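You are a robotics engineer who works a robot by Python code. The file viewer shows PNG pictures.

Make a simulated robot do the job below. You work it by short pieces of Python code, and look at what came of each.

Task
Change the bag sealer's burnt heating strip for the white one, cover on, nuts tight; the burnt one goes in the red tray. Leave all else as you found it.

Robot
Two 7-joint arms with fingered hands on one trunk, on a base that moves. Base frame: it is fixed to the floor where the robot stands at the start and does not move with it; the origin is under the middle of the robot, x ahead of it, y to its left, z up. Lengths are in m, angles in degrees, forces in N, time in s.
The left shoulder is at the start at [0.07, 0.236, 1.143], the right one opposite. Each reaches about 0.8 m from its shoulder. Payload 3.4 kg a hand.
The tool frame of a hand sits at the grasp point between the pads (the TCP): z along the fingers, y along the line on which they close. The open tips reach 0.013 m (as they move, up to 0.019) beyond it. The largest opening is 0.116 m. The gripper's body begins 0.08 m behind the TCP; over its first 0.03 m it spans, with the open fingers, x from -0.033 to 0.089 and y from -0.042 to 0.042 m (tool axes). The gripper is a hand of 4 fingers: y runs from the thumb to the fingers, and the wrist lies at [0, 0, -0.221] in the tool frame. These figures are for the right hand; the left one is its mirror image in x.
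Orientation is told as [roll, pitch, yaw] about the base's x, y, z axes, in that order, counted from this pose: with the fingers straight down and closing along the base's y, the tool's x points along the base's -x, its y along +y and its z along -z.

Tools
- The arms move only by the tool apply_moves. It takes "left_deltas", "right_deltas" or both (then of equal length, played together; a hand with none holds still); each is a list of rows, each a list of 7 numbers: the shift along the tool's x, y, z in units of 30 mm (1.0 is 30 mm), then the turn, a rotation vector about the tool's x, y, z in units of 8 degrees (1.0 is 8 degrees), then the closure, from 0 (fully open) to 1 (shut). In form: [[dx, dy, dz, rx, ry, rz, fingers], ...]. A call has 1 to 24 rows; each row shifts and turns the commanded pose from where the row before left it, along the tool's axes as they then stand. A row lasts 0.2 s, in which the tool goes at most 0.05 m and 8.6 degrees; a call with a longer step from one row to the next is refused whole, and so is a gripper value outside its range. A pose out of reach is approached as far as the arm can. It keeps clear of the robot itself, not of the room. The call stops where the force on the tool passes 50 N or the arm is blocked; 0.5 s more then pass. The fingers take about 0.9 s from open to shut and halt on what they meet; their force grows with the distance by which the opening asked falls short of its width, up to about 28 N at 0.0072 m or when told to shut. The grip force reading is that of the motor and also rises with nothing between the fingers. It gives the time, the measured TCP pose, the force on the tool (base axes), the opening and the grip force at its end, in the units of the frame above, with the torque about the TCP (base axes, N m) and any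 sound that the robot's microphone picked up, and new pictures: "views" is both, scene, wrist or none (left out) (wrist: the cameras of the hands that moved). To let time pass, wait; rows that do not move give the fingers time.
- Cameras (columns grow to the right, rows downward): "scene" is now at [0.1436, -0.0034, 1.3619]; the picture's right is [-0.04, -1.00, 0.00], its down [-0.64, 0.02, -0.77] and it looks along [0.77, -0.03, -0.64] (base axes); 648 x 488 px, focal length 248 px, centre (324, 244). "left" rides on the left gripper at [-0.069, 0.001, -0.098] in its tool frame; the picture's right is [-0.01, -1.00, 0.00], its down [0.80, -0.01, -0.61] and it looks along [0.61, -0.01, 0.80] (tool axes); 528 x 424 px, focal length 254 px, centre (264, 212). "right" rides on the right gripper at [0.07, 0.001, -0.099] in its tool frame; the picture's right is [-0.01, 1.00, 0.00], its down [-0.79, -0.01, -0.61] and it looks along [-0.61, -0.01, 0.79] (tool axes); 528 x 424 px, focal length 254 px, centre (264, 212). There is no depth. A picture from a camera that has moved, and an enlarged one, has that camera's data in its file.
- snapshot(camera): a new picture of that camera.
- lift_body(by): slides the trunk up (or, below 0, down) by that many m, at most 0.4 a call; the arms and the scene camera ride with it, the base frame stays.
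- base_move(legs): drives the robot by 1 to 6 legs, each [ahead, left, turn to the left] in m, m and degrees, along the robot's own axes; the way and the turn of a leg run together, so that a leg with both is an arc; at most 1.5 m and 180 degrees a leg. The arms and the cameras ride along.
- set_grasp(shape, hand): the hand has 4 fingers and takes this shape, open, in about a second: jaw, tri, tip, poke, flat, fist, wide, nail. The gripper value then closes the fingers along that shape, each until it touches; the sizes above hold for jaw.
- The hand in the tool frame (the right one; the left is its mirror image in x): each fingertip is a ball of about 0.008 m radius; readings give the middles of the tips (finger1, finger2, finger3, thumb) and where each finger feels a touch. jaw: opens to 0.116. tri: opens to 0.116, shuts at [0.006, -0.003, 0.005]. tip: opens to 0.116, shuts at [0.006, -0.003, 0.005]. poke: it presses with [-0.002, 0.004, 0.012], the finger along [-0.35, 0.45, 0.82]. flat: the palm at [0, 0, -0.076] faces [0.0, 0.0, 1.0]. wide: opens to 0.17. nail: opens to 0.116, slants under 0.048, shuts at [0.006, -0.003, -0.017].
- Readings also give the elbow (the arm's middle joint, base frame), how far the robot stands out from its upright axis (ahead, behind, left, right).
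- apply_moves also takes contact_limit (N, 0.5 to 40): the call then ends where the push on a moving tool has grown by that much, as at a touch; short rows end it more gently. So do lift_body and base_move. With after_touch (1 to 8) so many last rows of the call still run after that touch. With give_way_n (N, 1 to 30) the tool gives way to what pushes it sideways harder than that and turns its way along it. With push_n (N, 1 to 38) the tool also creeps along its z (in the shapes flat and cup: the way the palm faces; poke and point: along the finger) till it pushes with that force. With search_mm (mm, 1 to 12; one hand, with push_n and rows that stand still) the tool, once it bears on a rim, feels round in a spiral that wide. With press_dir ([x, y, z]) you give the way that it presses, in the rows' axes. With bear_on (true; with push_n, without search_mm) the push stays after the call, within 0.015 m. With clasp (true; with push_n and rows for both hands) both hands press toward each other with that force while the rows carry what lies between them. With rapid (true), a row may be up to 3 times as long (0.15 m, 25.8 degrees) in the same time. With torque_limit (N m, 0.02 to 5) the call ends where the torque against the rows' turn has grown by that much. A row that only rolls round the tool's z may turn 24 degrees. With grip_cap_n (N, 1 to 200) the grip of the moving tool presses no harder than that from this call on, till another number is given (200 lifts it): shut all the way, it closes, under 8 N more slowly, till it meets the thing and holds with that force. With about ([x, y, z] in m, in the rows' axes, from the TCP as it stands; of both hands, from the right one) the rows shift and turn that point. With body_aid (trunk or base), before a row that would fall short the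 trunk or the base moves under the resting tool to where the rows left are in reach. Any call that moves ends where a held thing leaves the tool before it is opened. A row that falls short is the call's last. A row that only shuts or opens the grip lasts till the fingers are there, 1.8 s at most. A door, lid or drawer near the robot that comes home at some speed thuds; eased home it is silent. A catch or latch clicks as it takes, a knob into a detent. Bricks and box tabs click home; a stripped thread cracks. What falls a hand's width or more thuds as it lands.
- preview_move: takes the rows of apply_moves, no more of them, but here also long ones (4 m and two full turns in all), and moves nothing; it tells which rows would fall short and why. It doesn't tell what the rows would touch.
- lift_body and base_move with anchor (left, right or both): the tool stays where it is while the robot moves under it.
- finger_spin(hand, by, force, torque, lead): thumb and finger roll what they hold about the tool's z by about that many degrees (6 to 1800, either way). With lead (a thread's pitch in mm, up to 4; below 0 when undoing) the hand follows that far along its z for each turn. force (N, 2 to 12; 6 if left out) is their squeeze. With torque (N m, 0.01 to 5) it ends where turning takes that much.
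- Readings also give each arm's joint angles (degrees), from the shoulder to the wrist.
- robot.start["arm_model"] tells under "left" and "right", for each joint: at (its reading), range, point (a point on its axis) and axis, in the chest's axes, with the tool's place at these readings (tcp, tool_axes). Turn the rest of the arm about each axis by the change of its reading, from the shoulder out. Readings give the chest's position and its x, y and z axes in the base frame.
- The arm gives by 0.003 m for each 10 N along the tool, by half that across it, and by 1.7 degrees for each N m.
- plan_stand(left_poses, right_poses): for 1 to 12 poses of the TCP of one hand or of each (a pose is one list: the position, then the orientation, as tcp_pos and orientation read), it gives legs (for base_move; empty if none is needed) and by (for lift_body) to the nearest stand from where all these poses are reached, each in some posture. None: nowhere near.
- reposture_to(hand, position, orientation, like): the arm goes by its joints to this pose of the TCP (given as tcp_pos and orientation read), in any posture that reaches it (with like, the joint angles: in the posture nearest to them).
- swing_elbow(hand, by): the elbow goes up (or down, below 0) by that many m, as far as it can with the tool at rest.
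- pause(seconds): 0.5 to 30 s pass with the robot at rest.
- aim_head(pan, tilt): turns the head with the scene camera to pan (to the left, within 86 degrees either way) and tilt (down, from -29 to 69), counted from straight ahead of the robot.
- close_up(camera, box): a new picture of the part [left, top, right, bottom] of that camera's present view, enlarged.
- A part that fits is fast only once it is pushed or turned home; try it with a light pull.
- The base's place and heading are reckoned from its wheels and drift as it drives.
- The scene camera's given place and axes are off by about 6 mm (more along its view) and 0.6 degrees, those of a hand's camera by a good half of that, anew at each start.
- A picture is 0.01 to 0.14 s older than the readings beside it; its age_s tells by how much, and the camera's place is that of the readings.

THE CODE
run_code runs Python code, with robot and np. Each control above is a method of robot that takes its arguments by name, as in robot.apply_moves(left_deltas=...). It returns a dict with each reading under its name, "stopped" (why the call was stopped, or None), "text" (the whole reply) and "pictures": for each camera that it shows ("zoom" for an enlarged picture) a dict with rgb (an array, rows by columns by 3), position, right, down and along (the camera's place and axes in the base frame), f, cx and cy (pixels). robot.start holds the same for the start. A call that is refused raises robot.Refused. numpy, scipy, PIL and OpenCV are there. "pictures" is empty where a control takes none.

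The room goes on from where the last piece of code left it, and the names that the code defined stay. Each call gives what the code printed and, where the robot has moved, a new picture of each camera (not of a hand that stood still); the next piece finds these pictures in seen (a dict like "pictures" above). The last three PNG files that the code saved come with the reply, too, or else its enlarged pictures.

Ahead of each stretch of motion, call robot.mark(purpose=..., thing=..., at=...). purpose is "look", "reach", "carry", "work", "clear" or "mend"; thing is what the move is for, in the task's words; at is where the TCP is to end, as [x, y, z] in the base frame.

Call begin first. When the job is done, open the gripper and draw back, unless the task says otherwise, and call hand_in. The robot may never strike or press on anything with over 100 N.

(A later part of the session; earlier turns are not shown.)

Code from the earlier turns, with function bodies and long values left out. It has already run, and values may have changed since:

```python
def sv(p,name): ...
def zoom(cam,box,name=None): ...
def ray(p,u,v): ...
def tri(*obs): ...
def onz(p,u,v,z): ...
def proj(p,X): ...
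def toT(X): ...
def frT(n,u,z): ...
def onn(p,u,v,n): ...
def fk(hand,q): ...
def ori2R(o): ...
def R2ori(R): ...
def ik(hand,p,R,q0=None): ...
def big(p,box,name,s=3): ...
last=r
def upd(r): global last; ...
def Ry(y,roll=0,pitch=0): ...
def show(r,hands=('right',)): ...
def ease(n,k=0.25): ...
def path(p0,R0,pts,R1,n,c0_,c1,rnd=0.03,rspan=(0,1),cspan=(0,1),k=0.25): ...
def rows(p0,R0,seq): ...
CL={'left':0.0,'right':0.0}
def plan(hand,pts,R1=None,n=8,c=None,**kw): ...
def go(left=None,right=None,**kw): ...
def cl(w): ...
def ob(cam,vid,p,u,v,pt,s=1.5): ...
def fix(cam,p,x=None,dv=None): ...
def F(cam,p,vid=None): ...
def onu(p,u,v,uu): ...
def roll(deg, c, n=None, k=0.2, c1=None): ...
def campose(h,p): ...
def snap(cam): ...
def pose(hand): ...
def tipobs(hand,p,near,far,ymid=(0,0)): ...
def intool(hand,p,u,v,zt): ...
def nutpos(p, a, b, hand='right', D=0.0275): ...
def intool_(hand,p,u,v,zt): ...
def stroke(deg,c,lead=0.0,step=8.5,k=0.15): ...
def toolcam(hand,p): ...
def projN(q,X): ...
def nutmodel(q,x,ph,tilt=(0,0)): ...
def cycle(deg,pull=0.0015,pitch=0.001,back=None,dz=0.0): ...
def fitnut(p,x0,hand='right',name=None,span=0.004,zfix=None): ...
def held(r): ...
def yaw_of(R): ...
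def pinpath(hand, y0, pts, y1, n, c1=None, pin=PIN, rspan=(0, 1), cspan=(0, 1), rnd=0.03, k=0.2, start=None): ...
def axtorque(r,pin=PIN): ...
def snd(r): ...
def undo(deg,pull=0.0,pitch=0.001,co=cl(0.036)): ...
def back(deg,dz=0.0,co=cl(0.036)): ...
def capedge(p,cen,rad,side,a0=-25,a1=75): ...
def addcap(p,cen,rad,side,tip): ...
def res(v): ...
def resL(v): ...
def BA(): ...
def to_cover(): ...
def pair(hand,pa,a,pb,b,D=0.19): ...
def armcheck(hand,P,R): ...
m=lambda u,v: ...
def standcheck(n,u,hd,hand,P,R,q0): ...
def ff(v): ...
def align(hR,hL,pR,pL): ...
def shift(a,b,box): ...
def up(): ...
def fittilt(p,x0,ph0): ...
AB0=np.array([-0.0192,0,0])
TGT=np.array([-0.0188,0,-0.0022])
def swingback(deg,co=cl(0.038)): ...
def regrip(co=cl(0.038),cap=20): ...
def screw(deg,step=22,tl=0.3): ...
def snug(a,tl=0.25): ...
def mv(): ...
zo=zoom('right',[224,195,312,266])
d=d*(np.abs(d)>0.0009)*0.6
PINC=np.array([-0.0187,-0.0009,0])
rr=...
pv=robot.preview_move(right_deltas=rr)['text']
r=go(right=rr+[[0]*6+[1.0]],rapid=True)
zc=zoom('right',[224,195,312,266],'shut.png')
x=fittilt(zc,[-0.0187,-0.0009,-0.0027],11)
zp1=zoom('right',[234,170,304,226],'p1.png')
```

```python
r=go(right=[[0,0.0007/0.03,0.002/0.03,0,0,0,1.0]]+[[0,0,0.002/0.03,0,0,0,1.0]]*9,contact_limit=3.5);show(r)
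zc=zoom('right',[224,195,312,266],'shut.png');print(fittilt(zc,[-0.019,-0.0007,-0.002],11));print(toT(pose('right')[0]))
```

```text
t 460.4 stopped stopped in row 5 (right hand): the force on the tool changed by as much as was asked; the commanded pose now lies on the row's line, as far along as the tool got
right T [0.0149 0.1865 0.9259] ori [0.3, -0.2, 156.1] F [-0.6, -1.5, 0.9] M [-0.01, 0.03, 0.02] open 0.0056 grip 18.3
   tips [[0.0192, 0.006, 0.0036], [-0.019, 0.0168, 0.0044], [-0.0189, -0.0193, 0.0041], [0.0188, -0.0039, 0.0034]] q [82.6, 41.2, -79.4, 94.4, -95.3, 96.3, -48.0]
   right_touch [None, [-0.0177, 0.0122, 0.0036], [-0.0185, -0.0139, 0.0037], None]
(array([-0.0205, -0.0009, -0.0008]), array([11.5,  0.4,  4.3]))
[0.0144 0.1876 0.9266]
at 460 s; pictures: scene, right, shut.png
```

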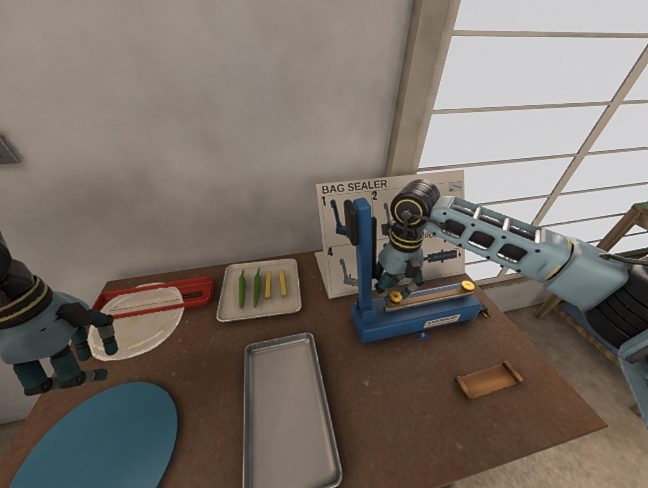

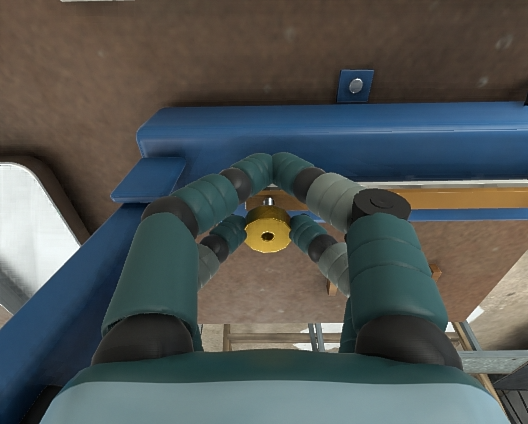

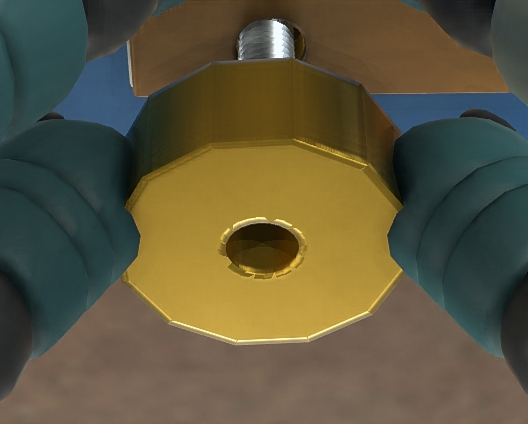

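```python
zp2=zoom('right',[234,175,304,231],'p1.png');s3=zoom('scene',[372,275,426,315],'s3.png')
P,R=campose('right',zp2);print(toT(P),R2ori(R),toT(last['right_tcp_pos']))
print('post by map',R.T@(frT(-0.003,0.188,0.9108)-P))
for zz in(0.0285,0.0296): print('hole',intool('right',zc,271,41,zz))
P1,R1=campose('right',zp1);print('hover',toT(P1),intool('right',zp1,268,223,P1[2]-0.8966),'edges',intool('right',zp1,330,164,P1[2]-0.8966),intool('right',zp1,330,284,P1[2]-0.8966))
for zz in(-0.003,-0.002,-0.001): print('nut top',intool('right',zc,262,249,zz))
```

```text
[0.0144 0.1876 0.9266] [ 1.64360390e-01 -1.42922937e-01  1.56001440e+02] [0.0149 0.1865 0.9259]
post by map [-0.01731823 -0.00029139  0.0158168 ]
hole [-0.0179  0.0003  0.0285]
hole [-0.0187  0.0003  0.0296]
hover [0.015  0.1877 0.93  ] [-0.0195  0.0006  0.0334] edges [-0.0134  0.0058  0.0334] [-0.0261  0.0061  0.0334]
nut top [-0.0187 -0.0009 -0.003 ]
nut top [-0.0196 -0.0009 -0.002 ]
nut top [-0.0205 -0.0009 -0.001 ]
at 460 s; pictures: p1.png, s3.png
```

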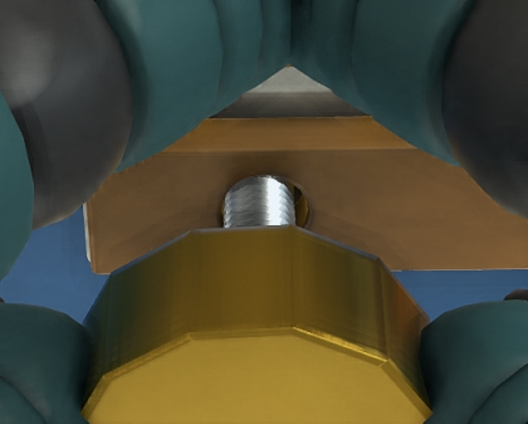

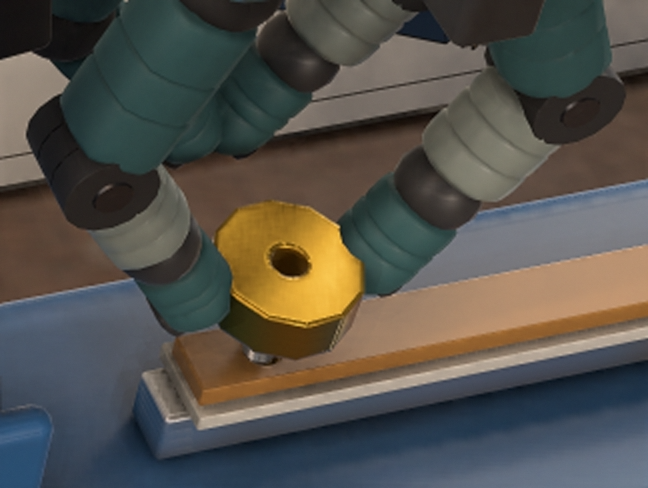

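```python
r=go(right=[[0.0006/0.03,0.0002/0.03,-0.0003/0.03,0,0,0,1.0],[0.0006/0.03,0.0001/0.03,0.0003/0.03,0,0,0,1.0]]+[[0,0,0.0015/0.03,0,0,0,1.0]]*9,contact_limit=3.5);show(r)
zc=zoom('right',[224,195,312,266],'shut.png');print(fittilt(zc,[-0.019,-0.0007,-0.002],11));print(toT(pose('right')[0]))
```

```text
t 463.0 stopped stopped in row 10 (right hand): the force on the tool changed by as much as was asked; the commanded pose now lies on the row's line, as far along as the tool got
right T [0.0163 0.1851 0.9153] ori [0.2, -0.1, 156.1] F [2.9, -1.7, -1.0] M [0.01, -0.03, -0.02] open 0.0056 grip 18.5
   tips [[0.0192, 0.006, 0.0036], [-0.019, 0.0168, 0.0044], [-0.0189, -0.0193, 0.0041], [0.0188, -0.0039, 0.0034]] q [81.7, 41.4, -79.8, 94.4, -96.0, 95.2, -48.2]
   right_touch [None, [-0.0173, 0.0116, 0.0038], [-0.0192, -0.0139, 0.0038], None]
(array([-0.0194, -0.0008, -0.001 ]), array([11.6,  0.9,  0.9]))
[0.0161 0.1874 0.9149]
at 463 s; pictures: scene, right, shut.png
```

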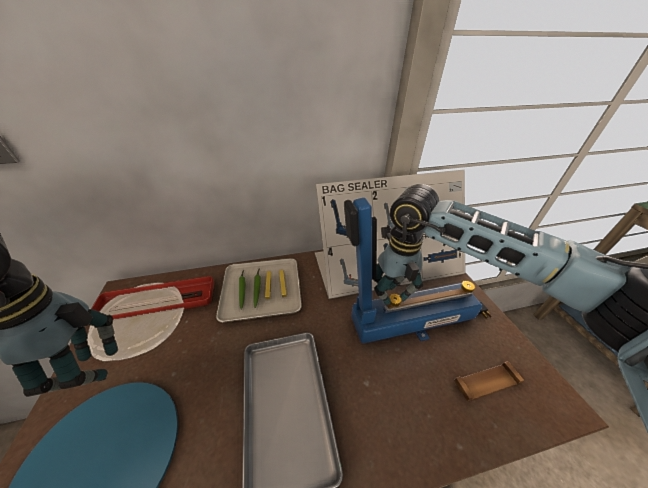

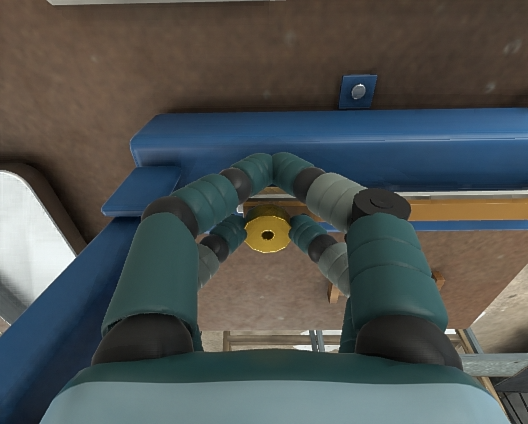

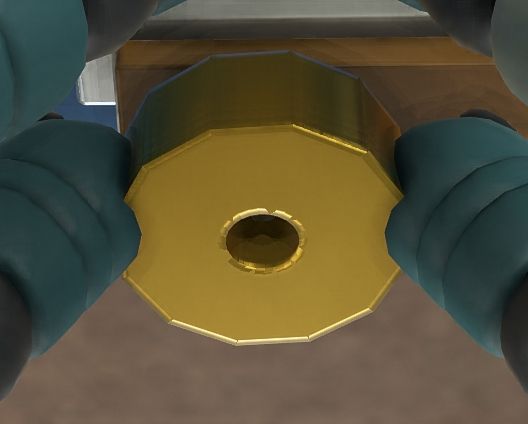

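```python
robot.mark(purpose="work",thing="left nut",at=frT(-0.022,0.188,0.915).round(3).tolist())
rr=[[0.0004/0.03,0,0.001/0.03,0,0,0,1.0]]+stroke(-183,1.0,lead=0.001,step=18)+[[0]*6+[1.0]]*2
r=go(right=rr,about=[-0.0192,-0.0006,0],rapid=True);show(r);print(axtorque(r),snd(r))
zc=zoom('right',[224,195,312,266],'shut0.png');totL=183
CO=cl(0.036)
if not r['stopped']:
    r=swingback(185,CO);r,zo=regrip(CO)
    if r is not None and not r['stopped']:
        r=screw(185);totL+=185
```

```text
t 466.0 stopped None
right T [-0.0225  0.1888  0.9154] ori [-0.3, 0.3, -26.7] F [-1.6, 1.1, -0.8] M [0.02, 0.0, 0.03] open 0.0056 grip 18.0
   tips [[0.0192, 0.006, 0.0036], [-0.019, 0.0168, 0.0044], [-0.0189, -0.0193, 0.0041], [0.0188, -0.0039, 0.0034]] q [75.2, 46.1, -73.3, 105.0, -98.5, 98.6, 139.2]
   left_mean force [-0.06, -0.42, 0.09]
   right_mean force [-1.26, 1.7, -0.1]
   right_touch [None, [-0.0182, 0.0118, 0.0038], [-0.0191, -0.0146, 0.004], None]
0.012 []
open [-0.0183  0.0006 -0.0028] 14.2 3.13 top [-0.0026  0.1879  0.9172]
475.3 None yaw -3 F [-2.4, 0.96, -1.6] Mz 0.014 []
at 475 s; pictures: scene, right, shut0.png, open.png, shut.png
```

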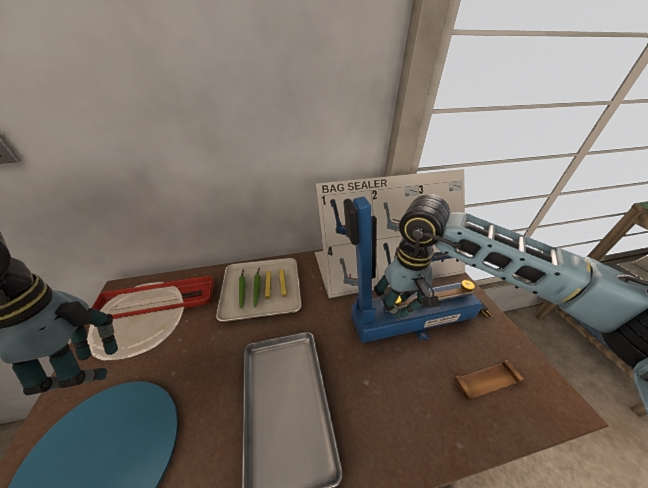

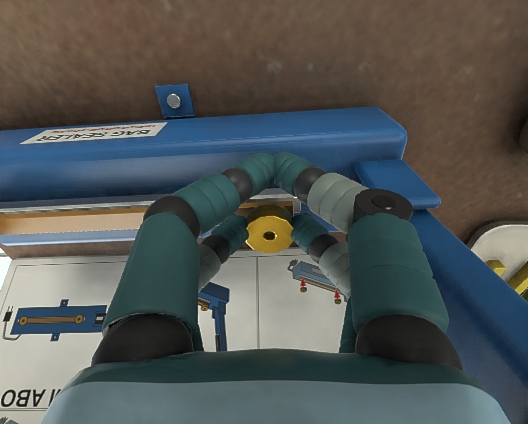

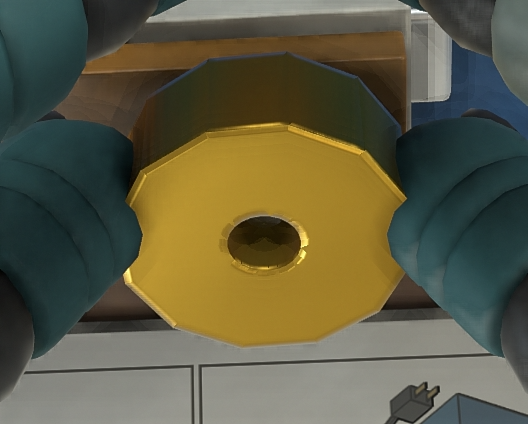

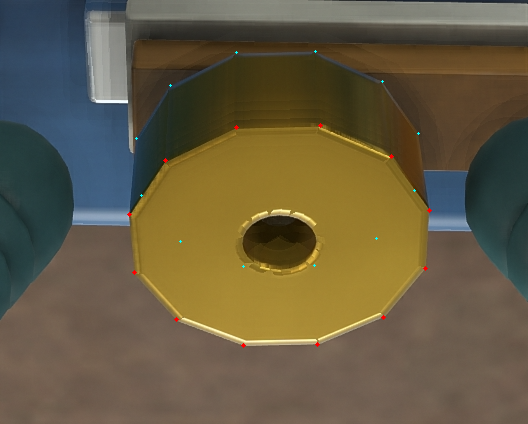

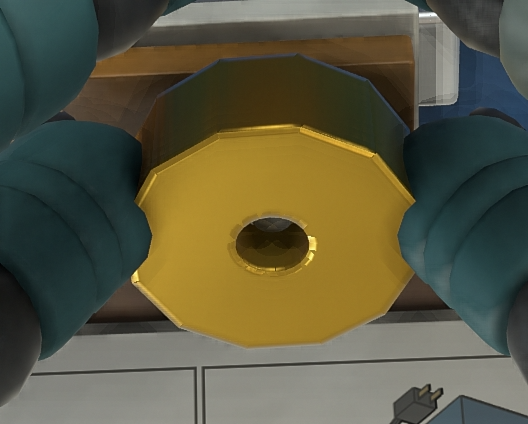

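```python
for i in range(5):
    r=swingback(185,CO)
    if r['stopped']: show(r);break
    r,zo=regrip(CO)
    if r is None or r['stopped']: break
    r=screw(185,tl=0.28);totL+=185
    if r['stopped'] or np.linalg.norm(r['right_mean force'])>10: break
print(totL)
```

```text
open [-0.0191 -0.0013 -0.003 ] 15.4 3.11 top [-0.0026  0.1878  0.917 ]
483.9 None yaw -3 F [-0.73, 2.01, 0.45] Mz 0.032 []
open [-0.0179 -0.0002 -0.002 ] 15.8 3.15 top [-0.0017  0.1884  0.9164]
495.3 None yaw -3 F [-2.03, 0.93, -1.37] Mz 0.012 []
open [-0.0188  0.0004 -0.0038] 16.0 3.13 top [-0.0031  0.1879  0.9167]
507.4 None yaw -3 F [-1.8, 1.35, -3.69] Mz 0.053 []
open [-0.0203 -0.0005 -0.0018] 16.3 3.09 top [-0.0018  0.1871  0.9167]
520.0 None yaw -3 F [0.36, -0.82, 0.78] Mz -0.009 []
open [-0.019  -0.0005 -0.0036] 16.4 3.11 top [-0.003   0.1884  0.9176]
531.1 None yaw -3 F [2.23, 1.15, -2.0] Mz 0.021 []
1293
at 531 s; pictures: scene, open.png, shut.png
```

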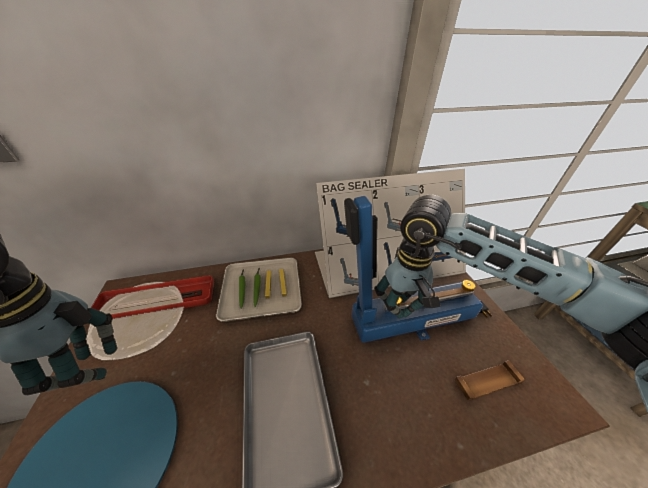

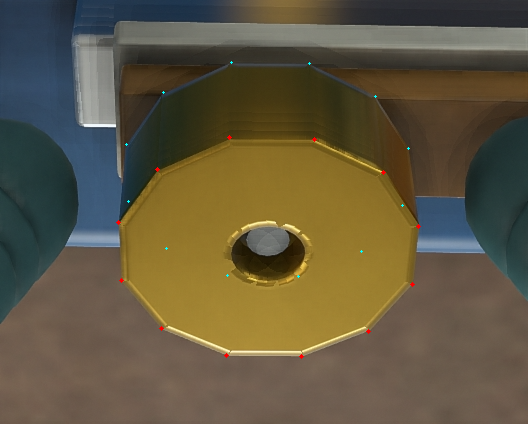

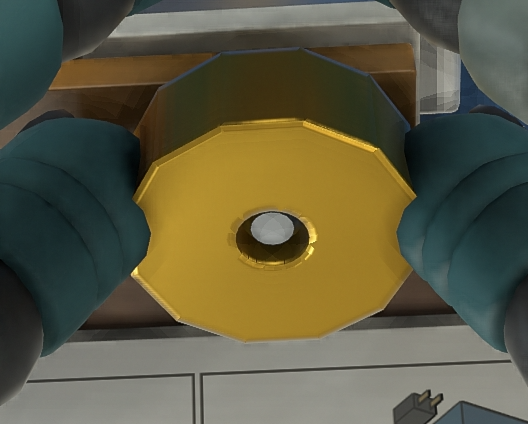

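```python
r=swingback(185,CO);r,zo=regrip(CO)
if r is not None and not r['stopped']:
    r=screw(185,step=18,tl=0.25);totL+=185
    if not r['stopped']:
        r=swingback(185,CO);r,zo=regrip(CO)
        if r is not None and not r['stopped']:
            print(axtorque(r))
            r=go(right=stroke(-180,1.0,lead=0.0007,step=8.4,k=0.05),about=AB0.tolist(),torque_limit=0.2)
            zc=zoom('right',[224,195,312,266]);x=fitnut(zc,TGT,name='shut.png');y=yaw_of(ori2R(r['right_orientation']))
            show(r);print('yaw',round(y,1),'Mz',axtorque(r),x,'world phase',round((y-x[1])%30,1),snd(r))
```

```text
open [-0.0179  0.0003 -0.0029] 15.9 3.12 top [-0.0013  0.1882  0.9158]
543.3 None yaw -3 F [-1.05, 1.55, -4.72] Mz 0.013 []
open [-0.0189  0.0016 -0.0016] 16.1 3.13 top [-0.0022  0.189   0.9156]
-0.003
t 558.3 stopped stopped in row 15 (right hand): the torque grew by the amount asked; the commanded pose is now the measured one
right T [-0.0099  0.1672  0.9134] ori [0.0, 0.2, 45.9] F [2.4, -1.1, -1.4] M [0.04, -0.05, 0.16] open 0.007 grip 20.4
   tips [[0.0189, 0.0042, 0.0035], [-0.0187, 0.0177, 0.005], [-0.0187, -0.0179, 0.0041], [0.0189, -0.0053, 0.0024]] q [75.7, 47.1, -73.4, 101.6, -98.6, 97.8, 62.3]
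   right_touch [None, [-0.0187, 0.0127, 0.0041], [-0.0175, -0.013, 0.0035], None]
yaw 69.5 Mz 0.207 (array([-0.0194, -0.    , -0.0011]), 4.3, 2.76) world phase 5.2 []
at 559 s; pictures: scene, right, open.png, shut.png
```

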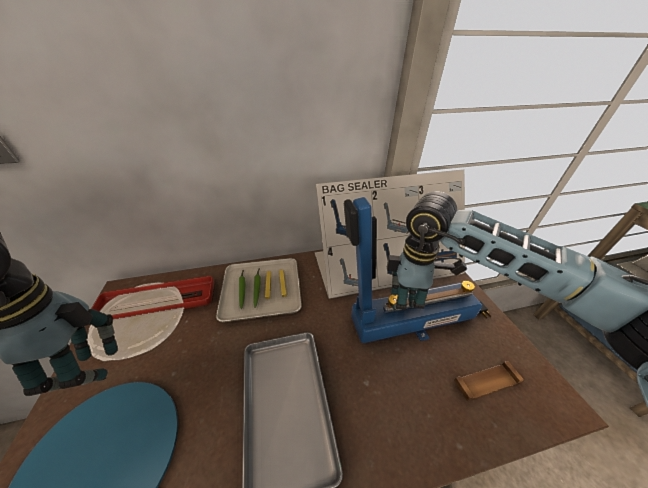

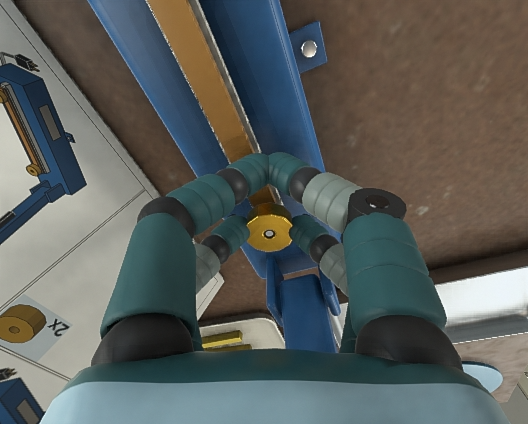

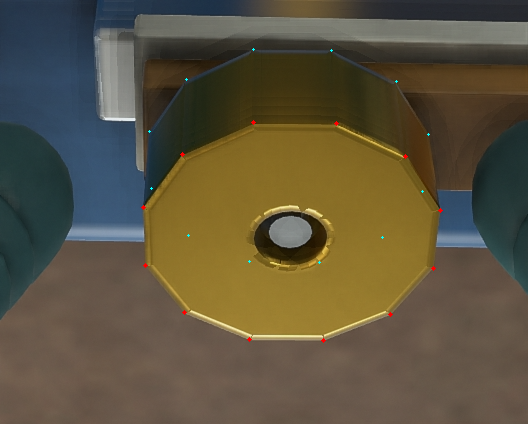

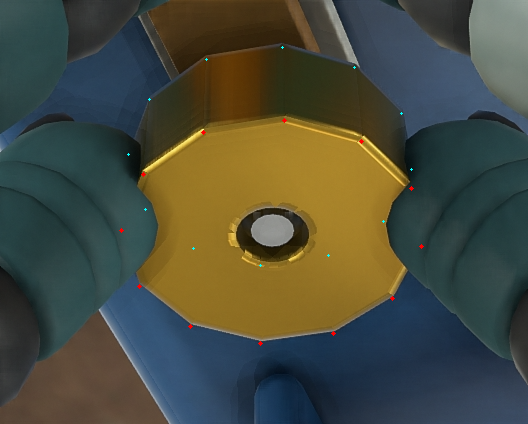

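```python
r=go(right=stroke(-24,1.0,lead=0.0,step=4,k=0.08),about=AB0.tolist(),torque_limit=0.13)
zc=zoom('right',[224,195,312,266]);x=fitnut(zc,TGT,name='shut.png');y=yaw_of(ori2R(r['right_orientation']))
show(r);print('yaw',round(y,1),'Mz',axtorque(r),x,'world phase',round((y-x[1])%30,1),snd(r))
```

```text
t 562.7 stopped stopped in row 5 (right hand): the torque grew by the amount asked; the commanded pose is now the measured one
right T [-0.0123  0.1703  0.9128] ori [0.2, 0.3, 34.0] F [1.5, -1.8, -0.6] M [0.01, 0.03, 0.26] open 0.007 grip 19.7
   tips [[0.0189, 0.0042, 0.0035], [-0.0187, 0.0177, 0.005], [-0.0187, -0.0179, 0.0041], [0.0189, -0.0053, 0.0024]] q [75.2, 47.1, -72.8, 102.4, -98.7, 98.3, 74.7]
   right_touch [None, [-0.018, 0.0125, 0.0042], [-0.0177, -0.0123, 0.0041], None]
yaw 57.6 Mz 0.304 (array([-0.0187, -0.    , -0.0001]), 29.4, 2.75) world phase 28.2 []
at 563 s; pictures: scene, right, shut.png
```

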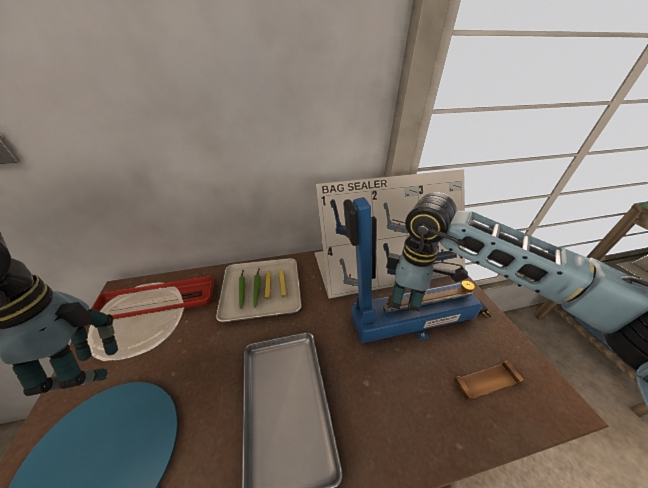

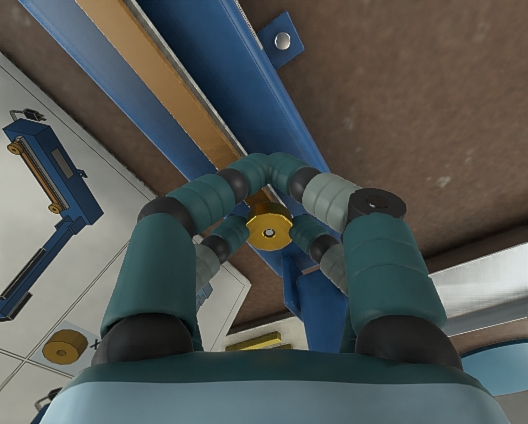

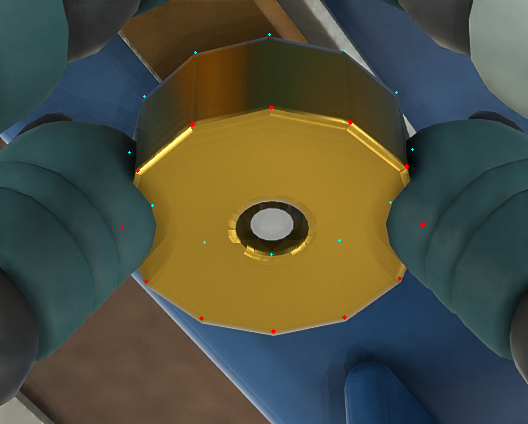

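```python
robot.mark(purpose="clear",thing="left nut",at=frT(-0.16,-0.06,1.02).round(3).tolist())
r=go(right=[[0]*6+[cl(0.038)]])
ZL_T=zoom('right',[224,195,312,266])
def mv():
    rr,seq=pinpath('right',58,[frT(-0.003,0.186,0.945),frT(-0.06,0.10,0.985),frT(-0.16,-0.04,1.02)],58,13,rnd=0.025,k=0.3,c1=0.0,cspan=(0.4,1.0))
    rl=[[0]*6+[float(CL['left']*(1-min(1,(i+1)/10)))] for i in range(len(rr))]
    return go(right=rr,left=rl)
r=mv()
if r['stopped'] and 'left the tool' in r['stopped']: r=mv()
show(r,('right','left'))
f1=zoom('scene',[345,255,500,355],'f1.png');f2=zoom('scene',[70,250,240,350],'f2.png');f3=zoom('scene',[378,272,482,322],'f3.png')
a=fix('scene',f3)
```

```text
t 568.4 stopped None
right T [-0.1693 -0.0589  1.0179] ori [-0.1, -0.2, 34.3] F [-0.3, -0.3, -0.4] M [-0.01, -0.04, 0.02] open 0.1153 grip 0.2
   tips [[0.0186, 0.0659, 0.0046], [-0.0185, 0.0658, 0.0043], [-0.0196, -0.0661, 0.0044], [0.0189, -0.0676, 0.0034]] q [76.8, 94.3, -59.5, 110.6, -82.7, 105.6, 39.1]
left T [-0.0603  0.7209  0.9853] ori [0.4, 0.1, 66.5] F [-0.4, -0.4, -0.4] M [0.03, 0.02, -0.01] open 0.1155 grip 0.1
   tips [[-0.0181, 0.0661, 0.0051], [0.0195, 0.0666, 0.0038], [0.0188, -0.0661, 0.0047], [-0.0189, -0.0656, 0.0048]] q [102.5, 93.0, -88.3, 132.6, -80.5, 100.9, 51.4]
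at 568 s; pictures: scene, right, left, f1.png, f2.png, f3.png
```

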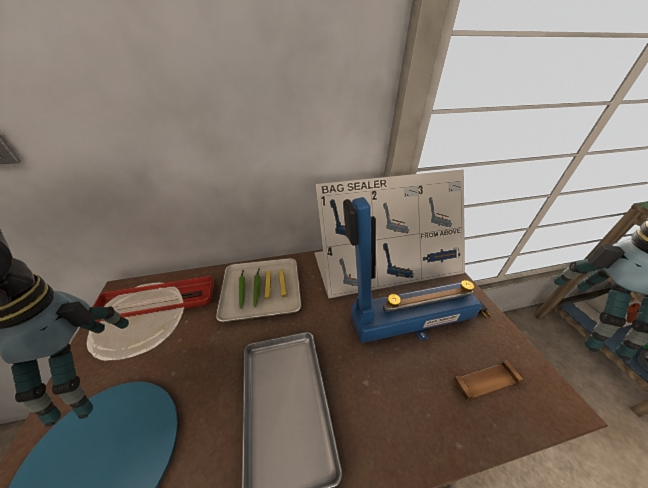

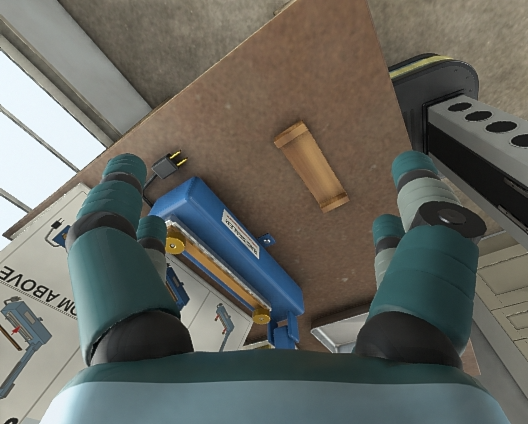

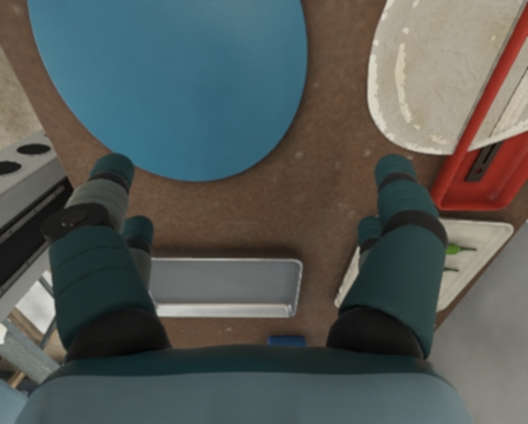

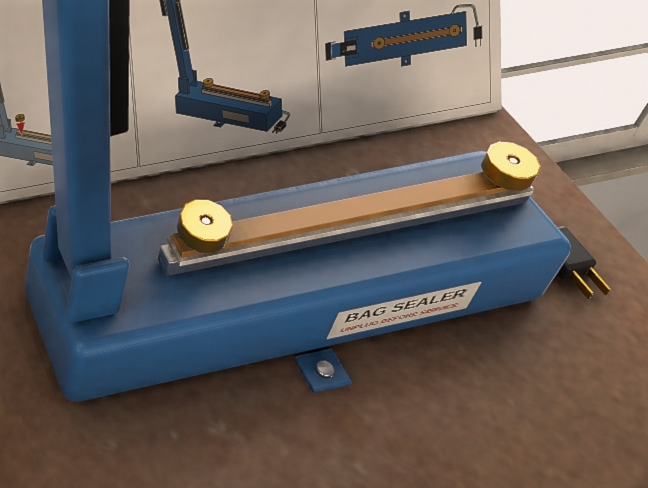

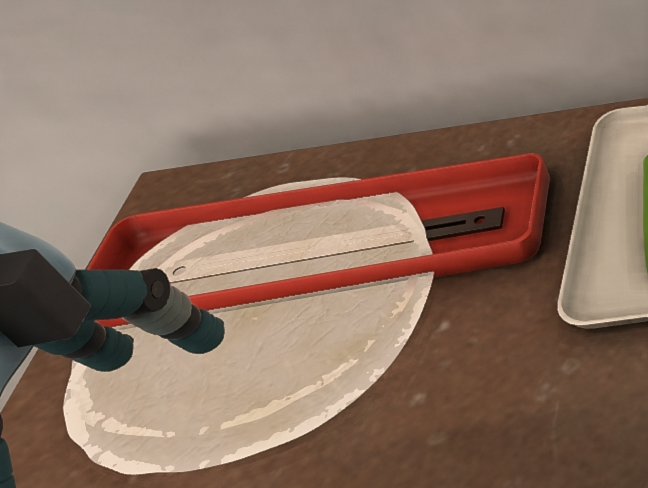

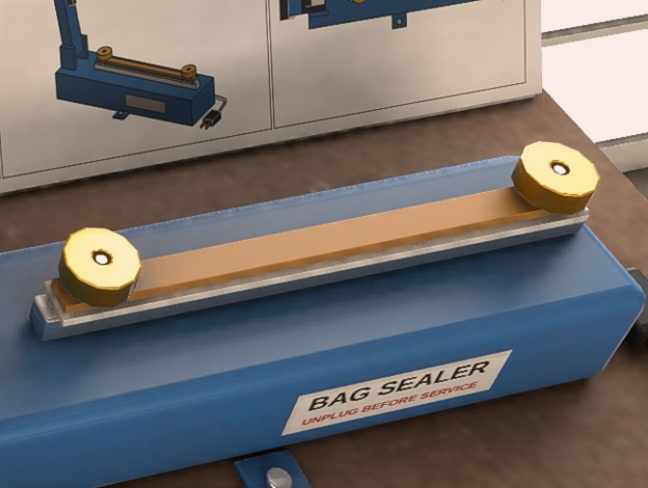

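Request:
hand_in()

```text
Handed in.
```

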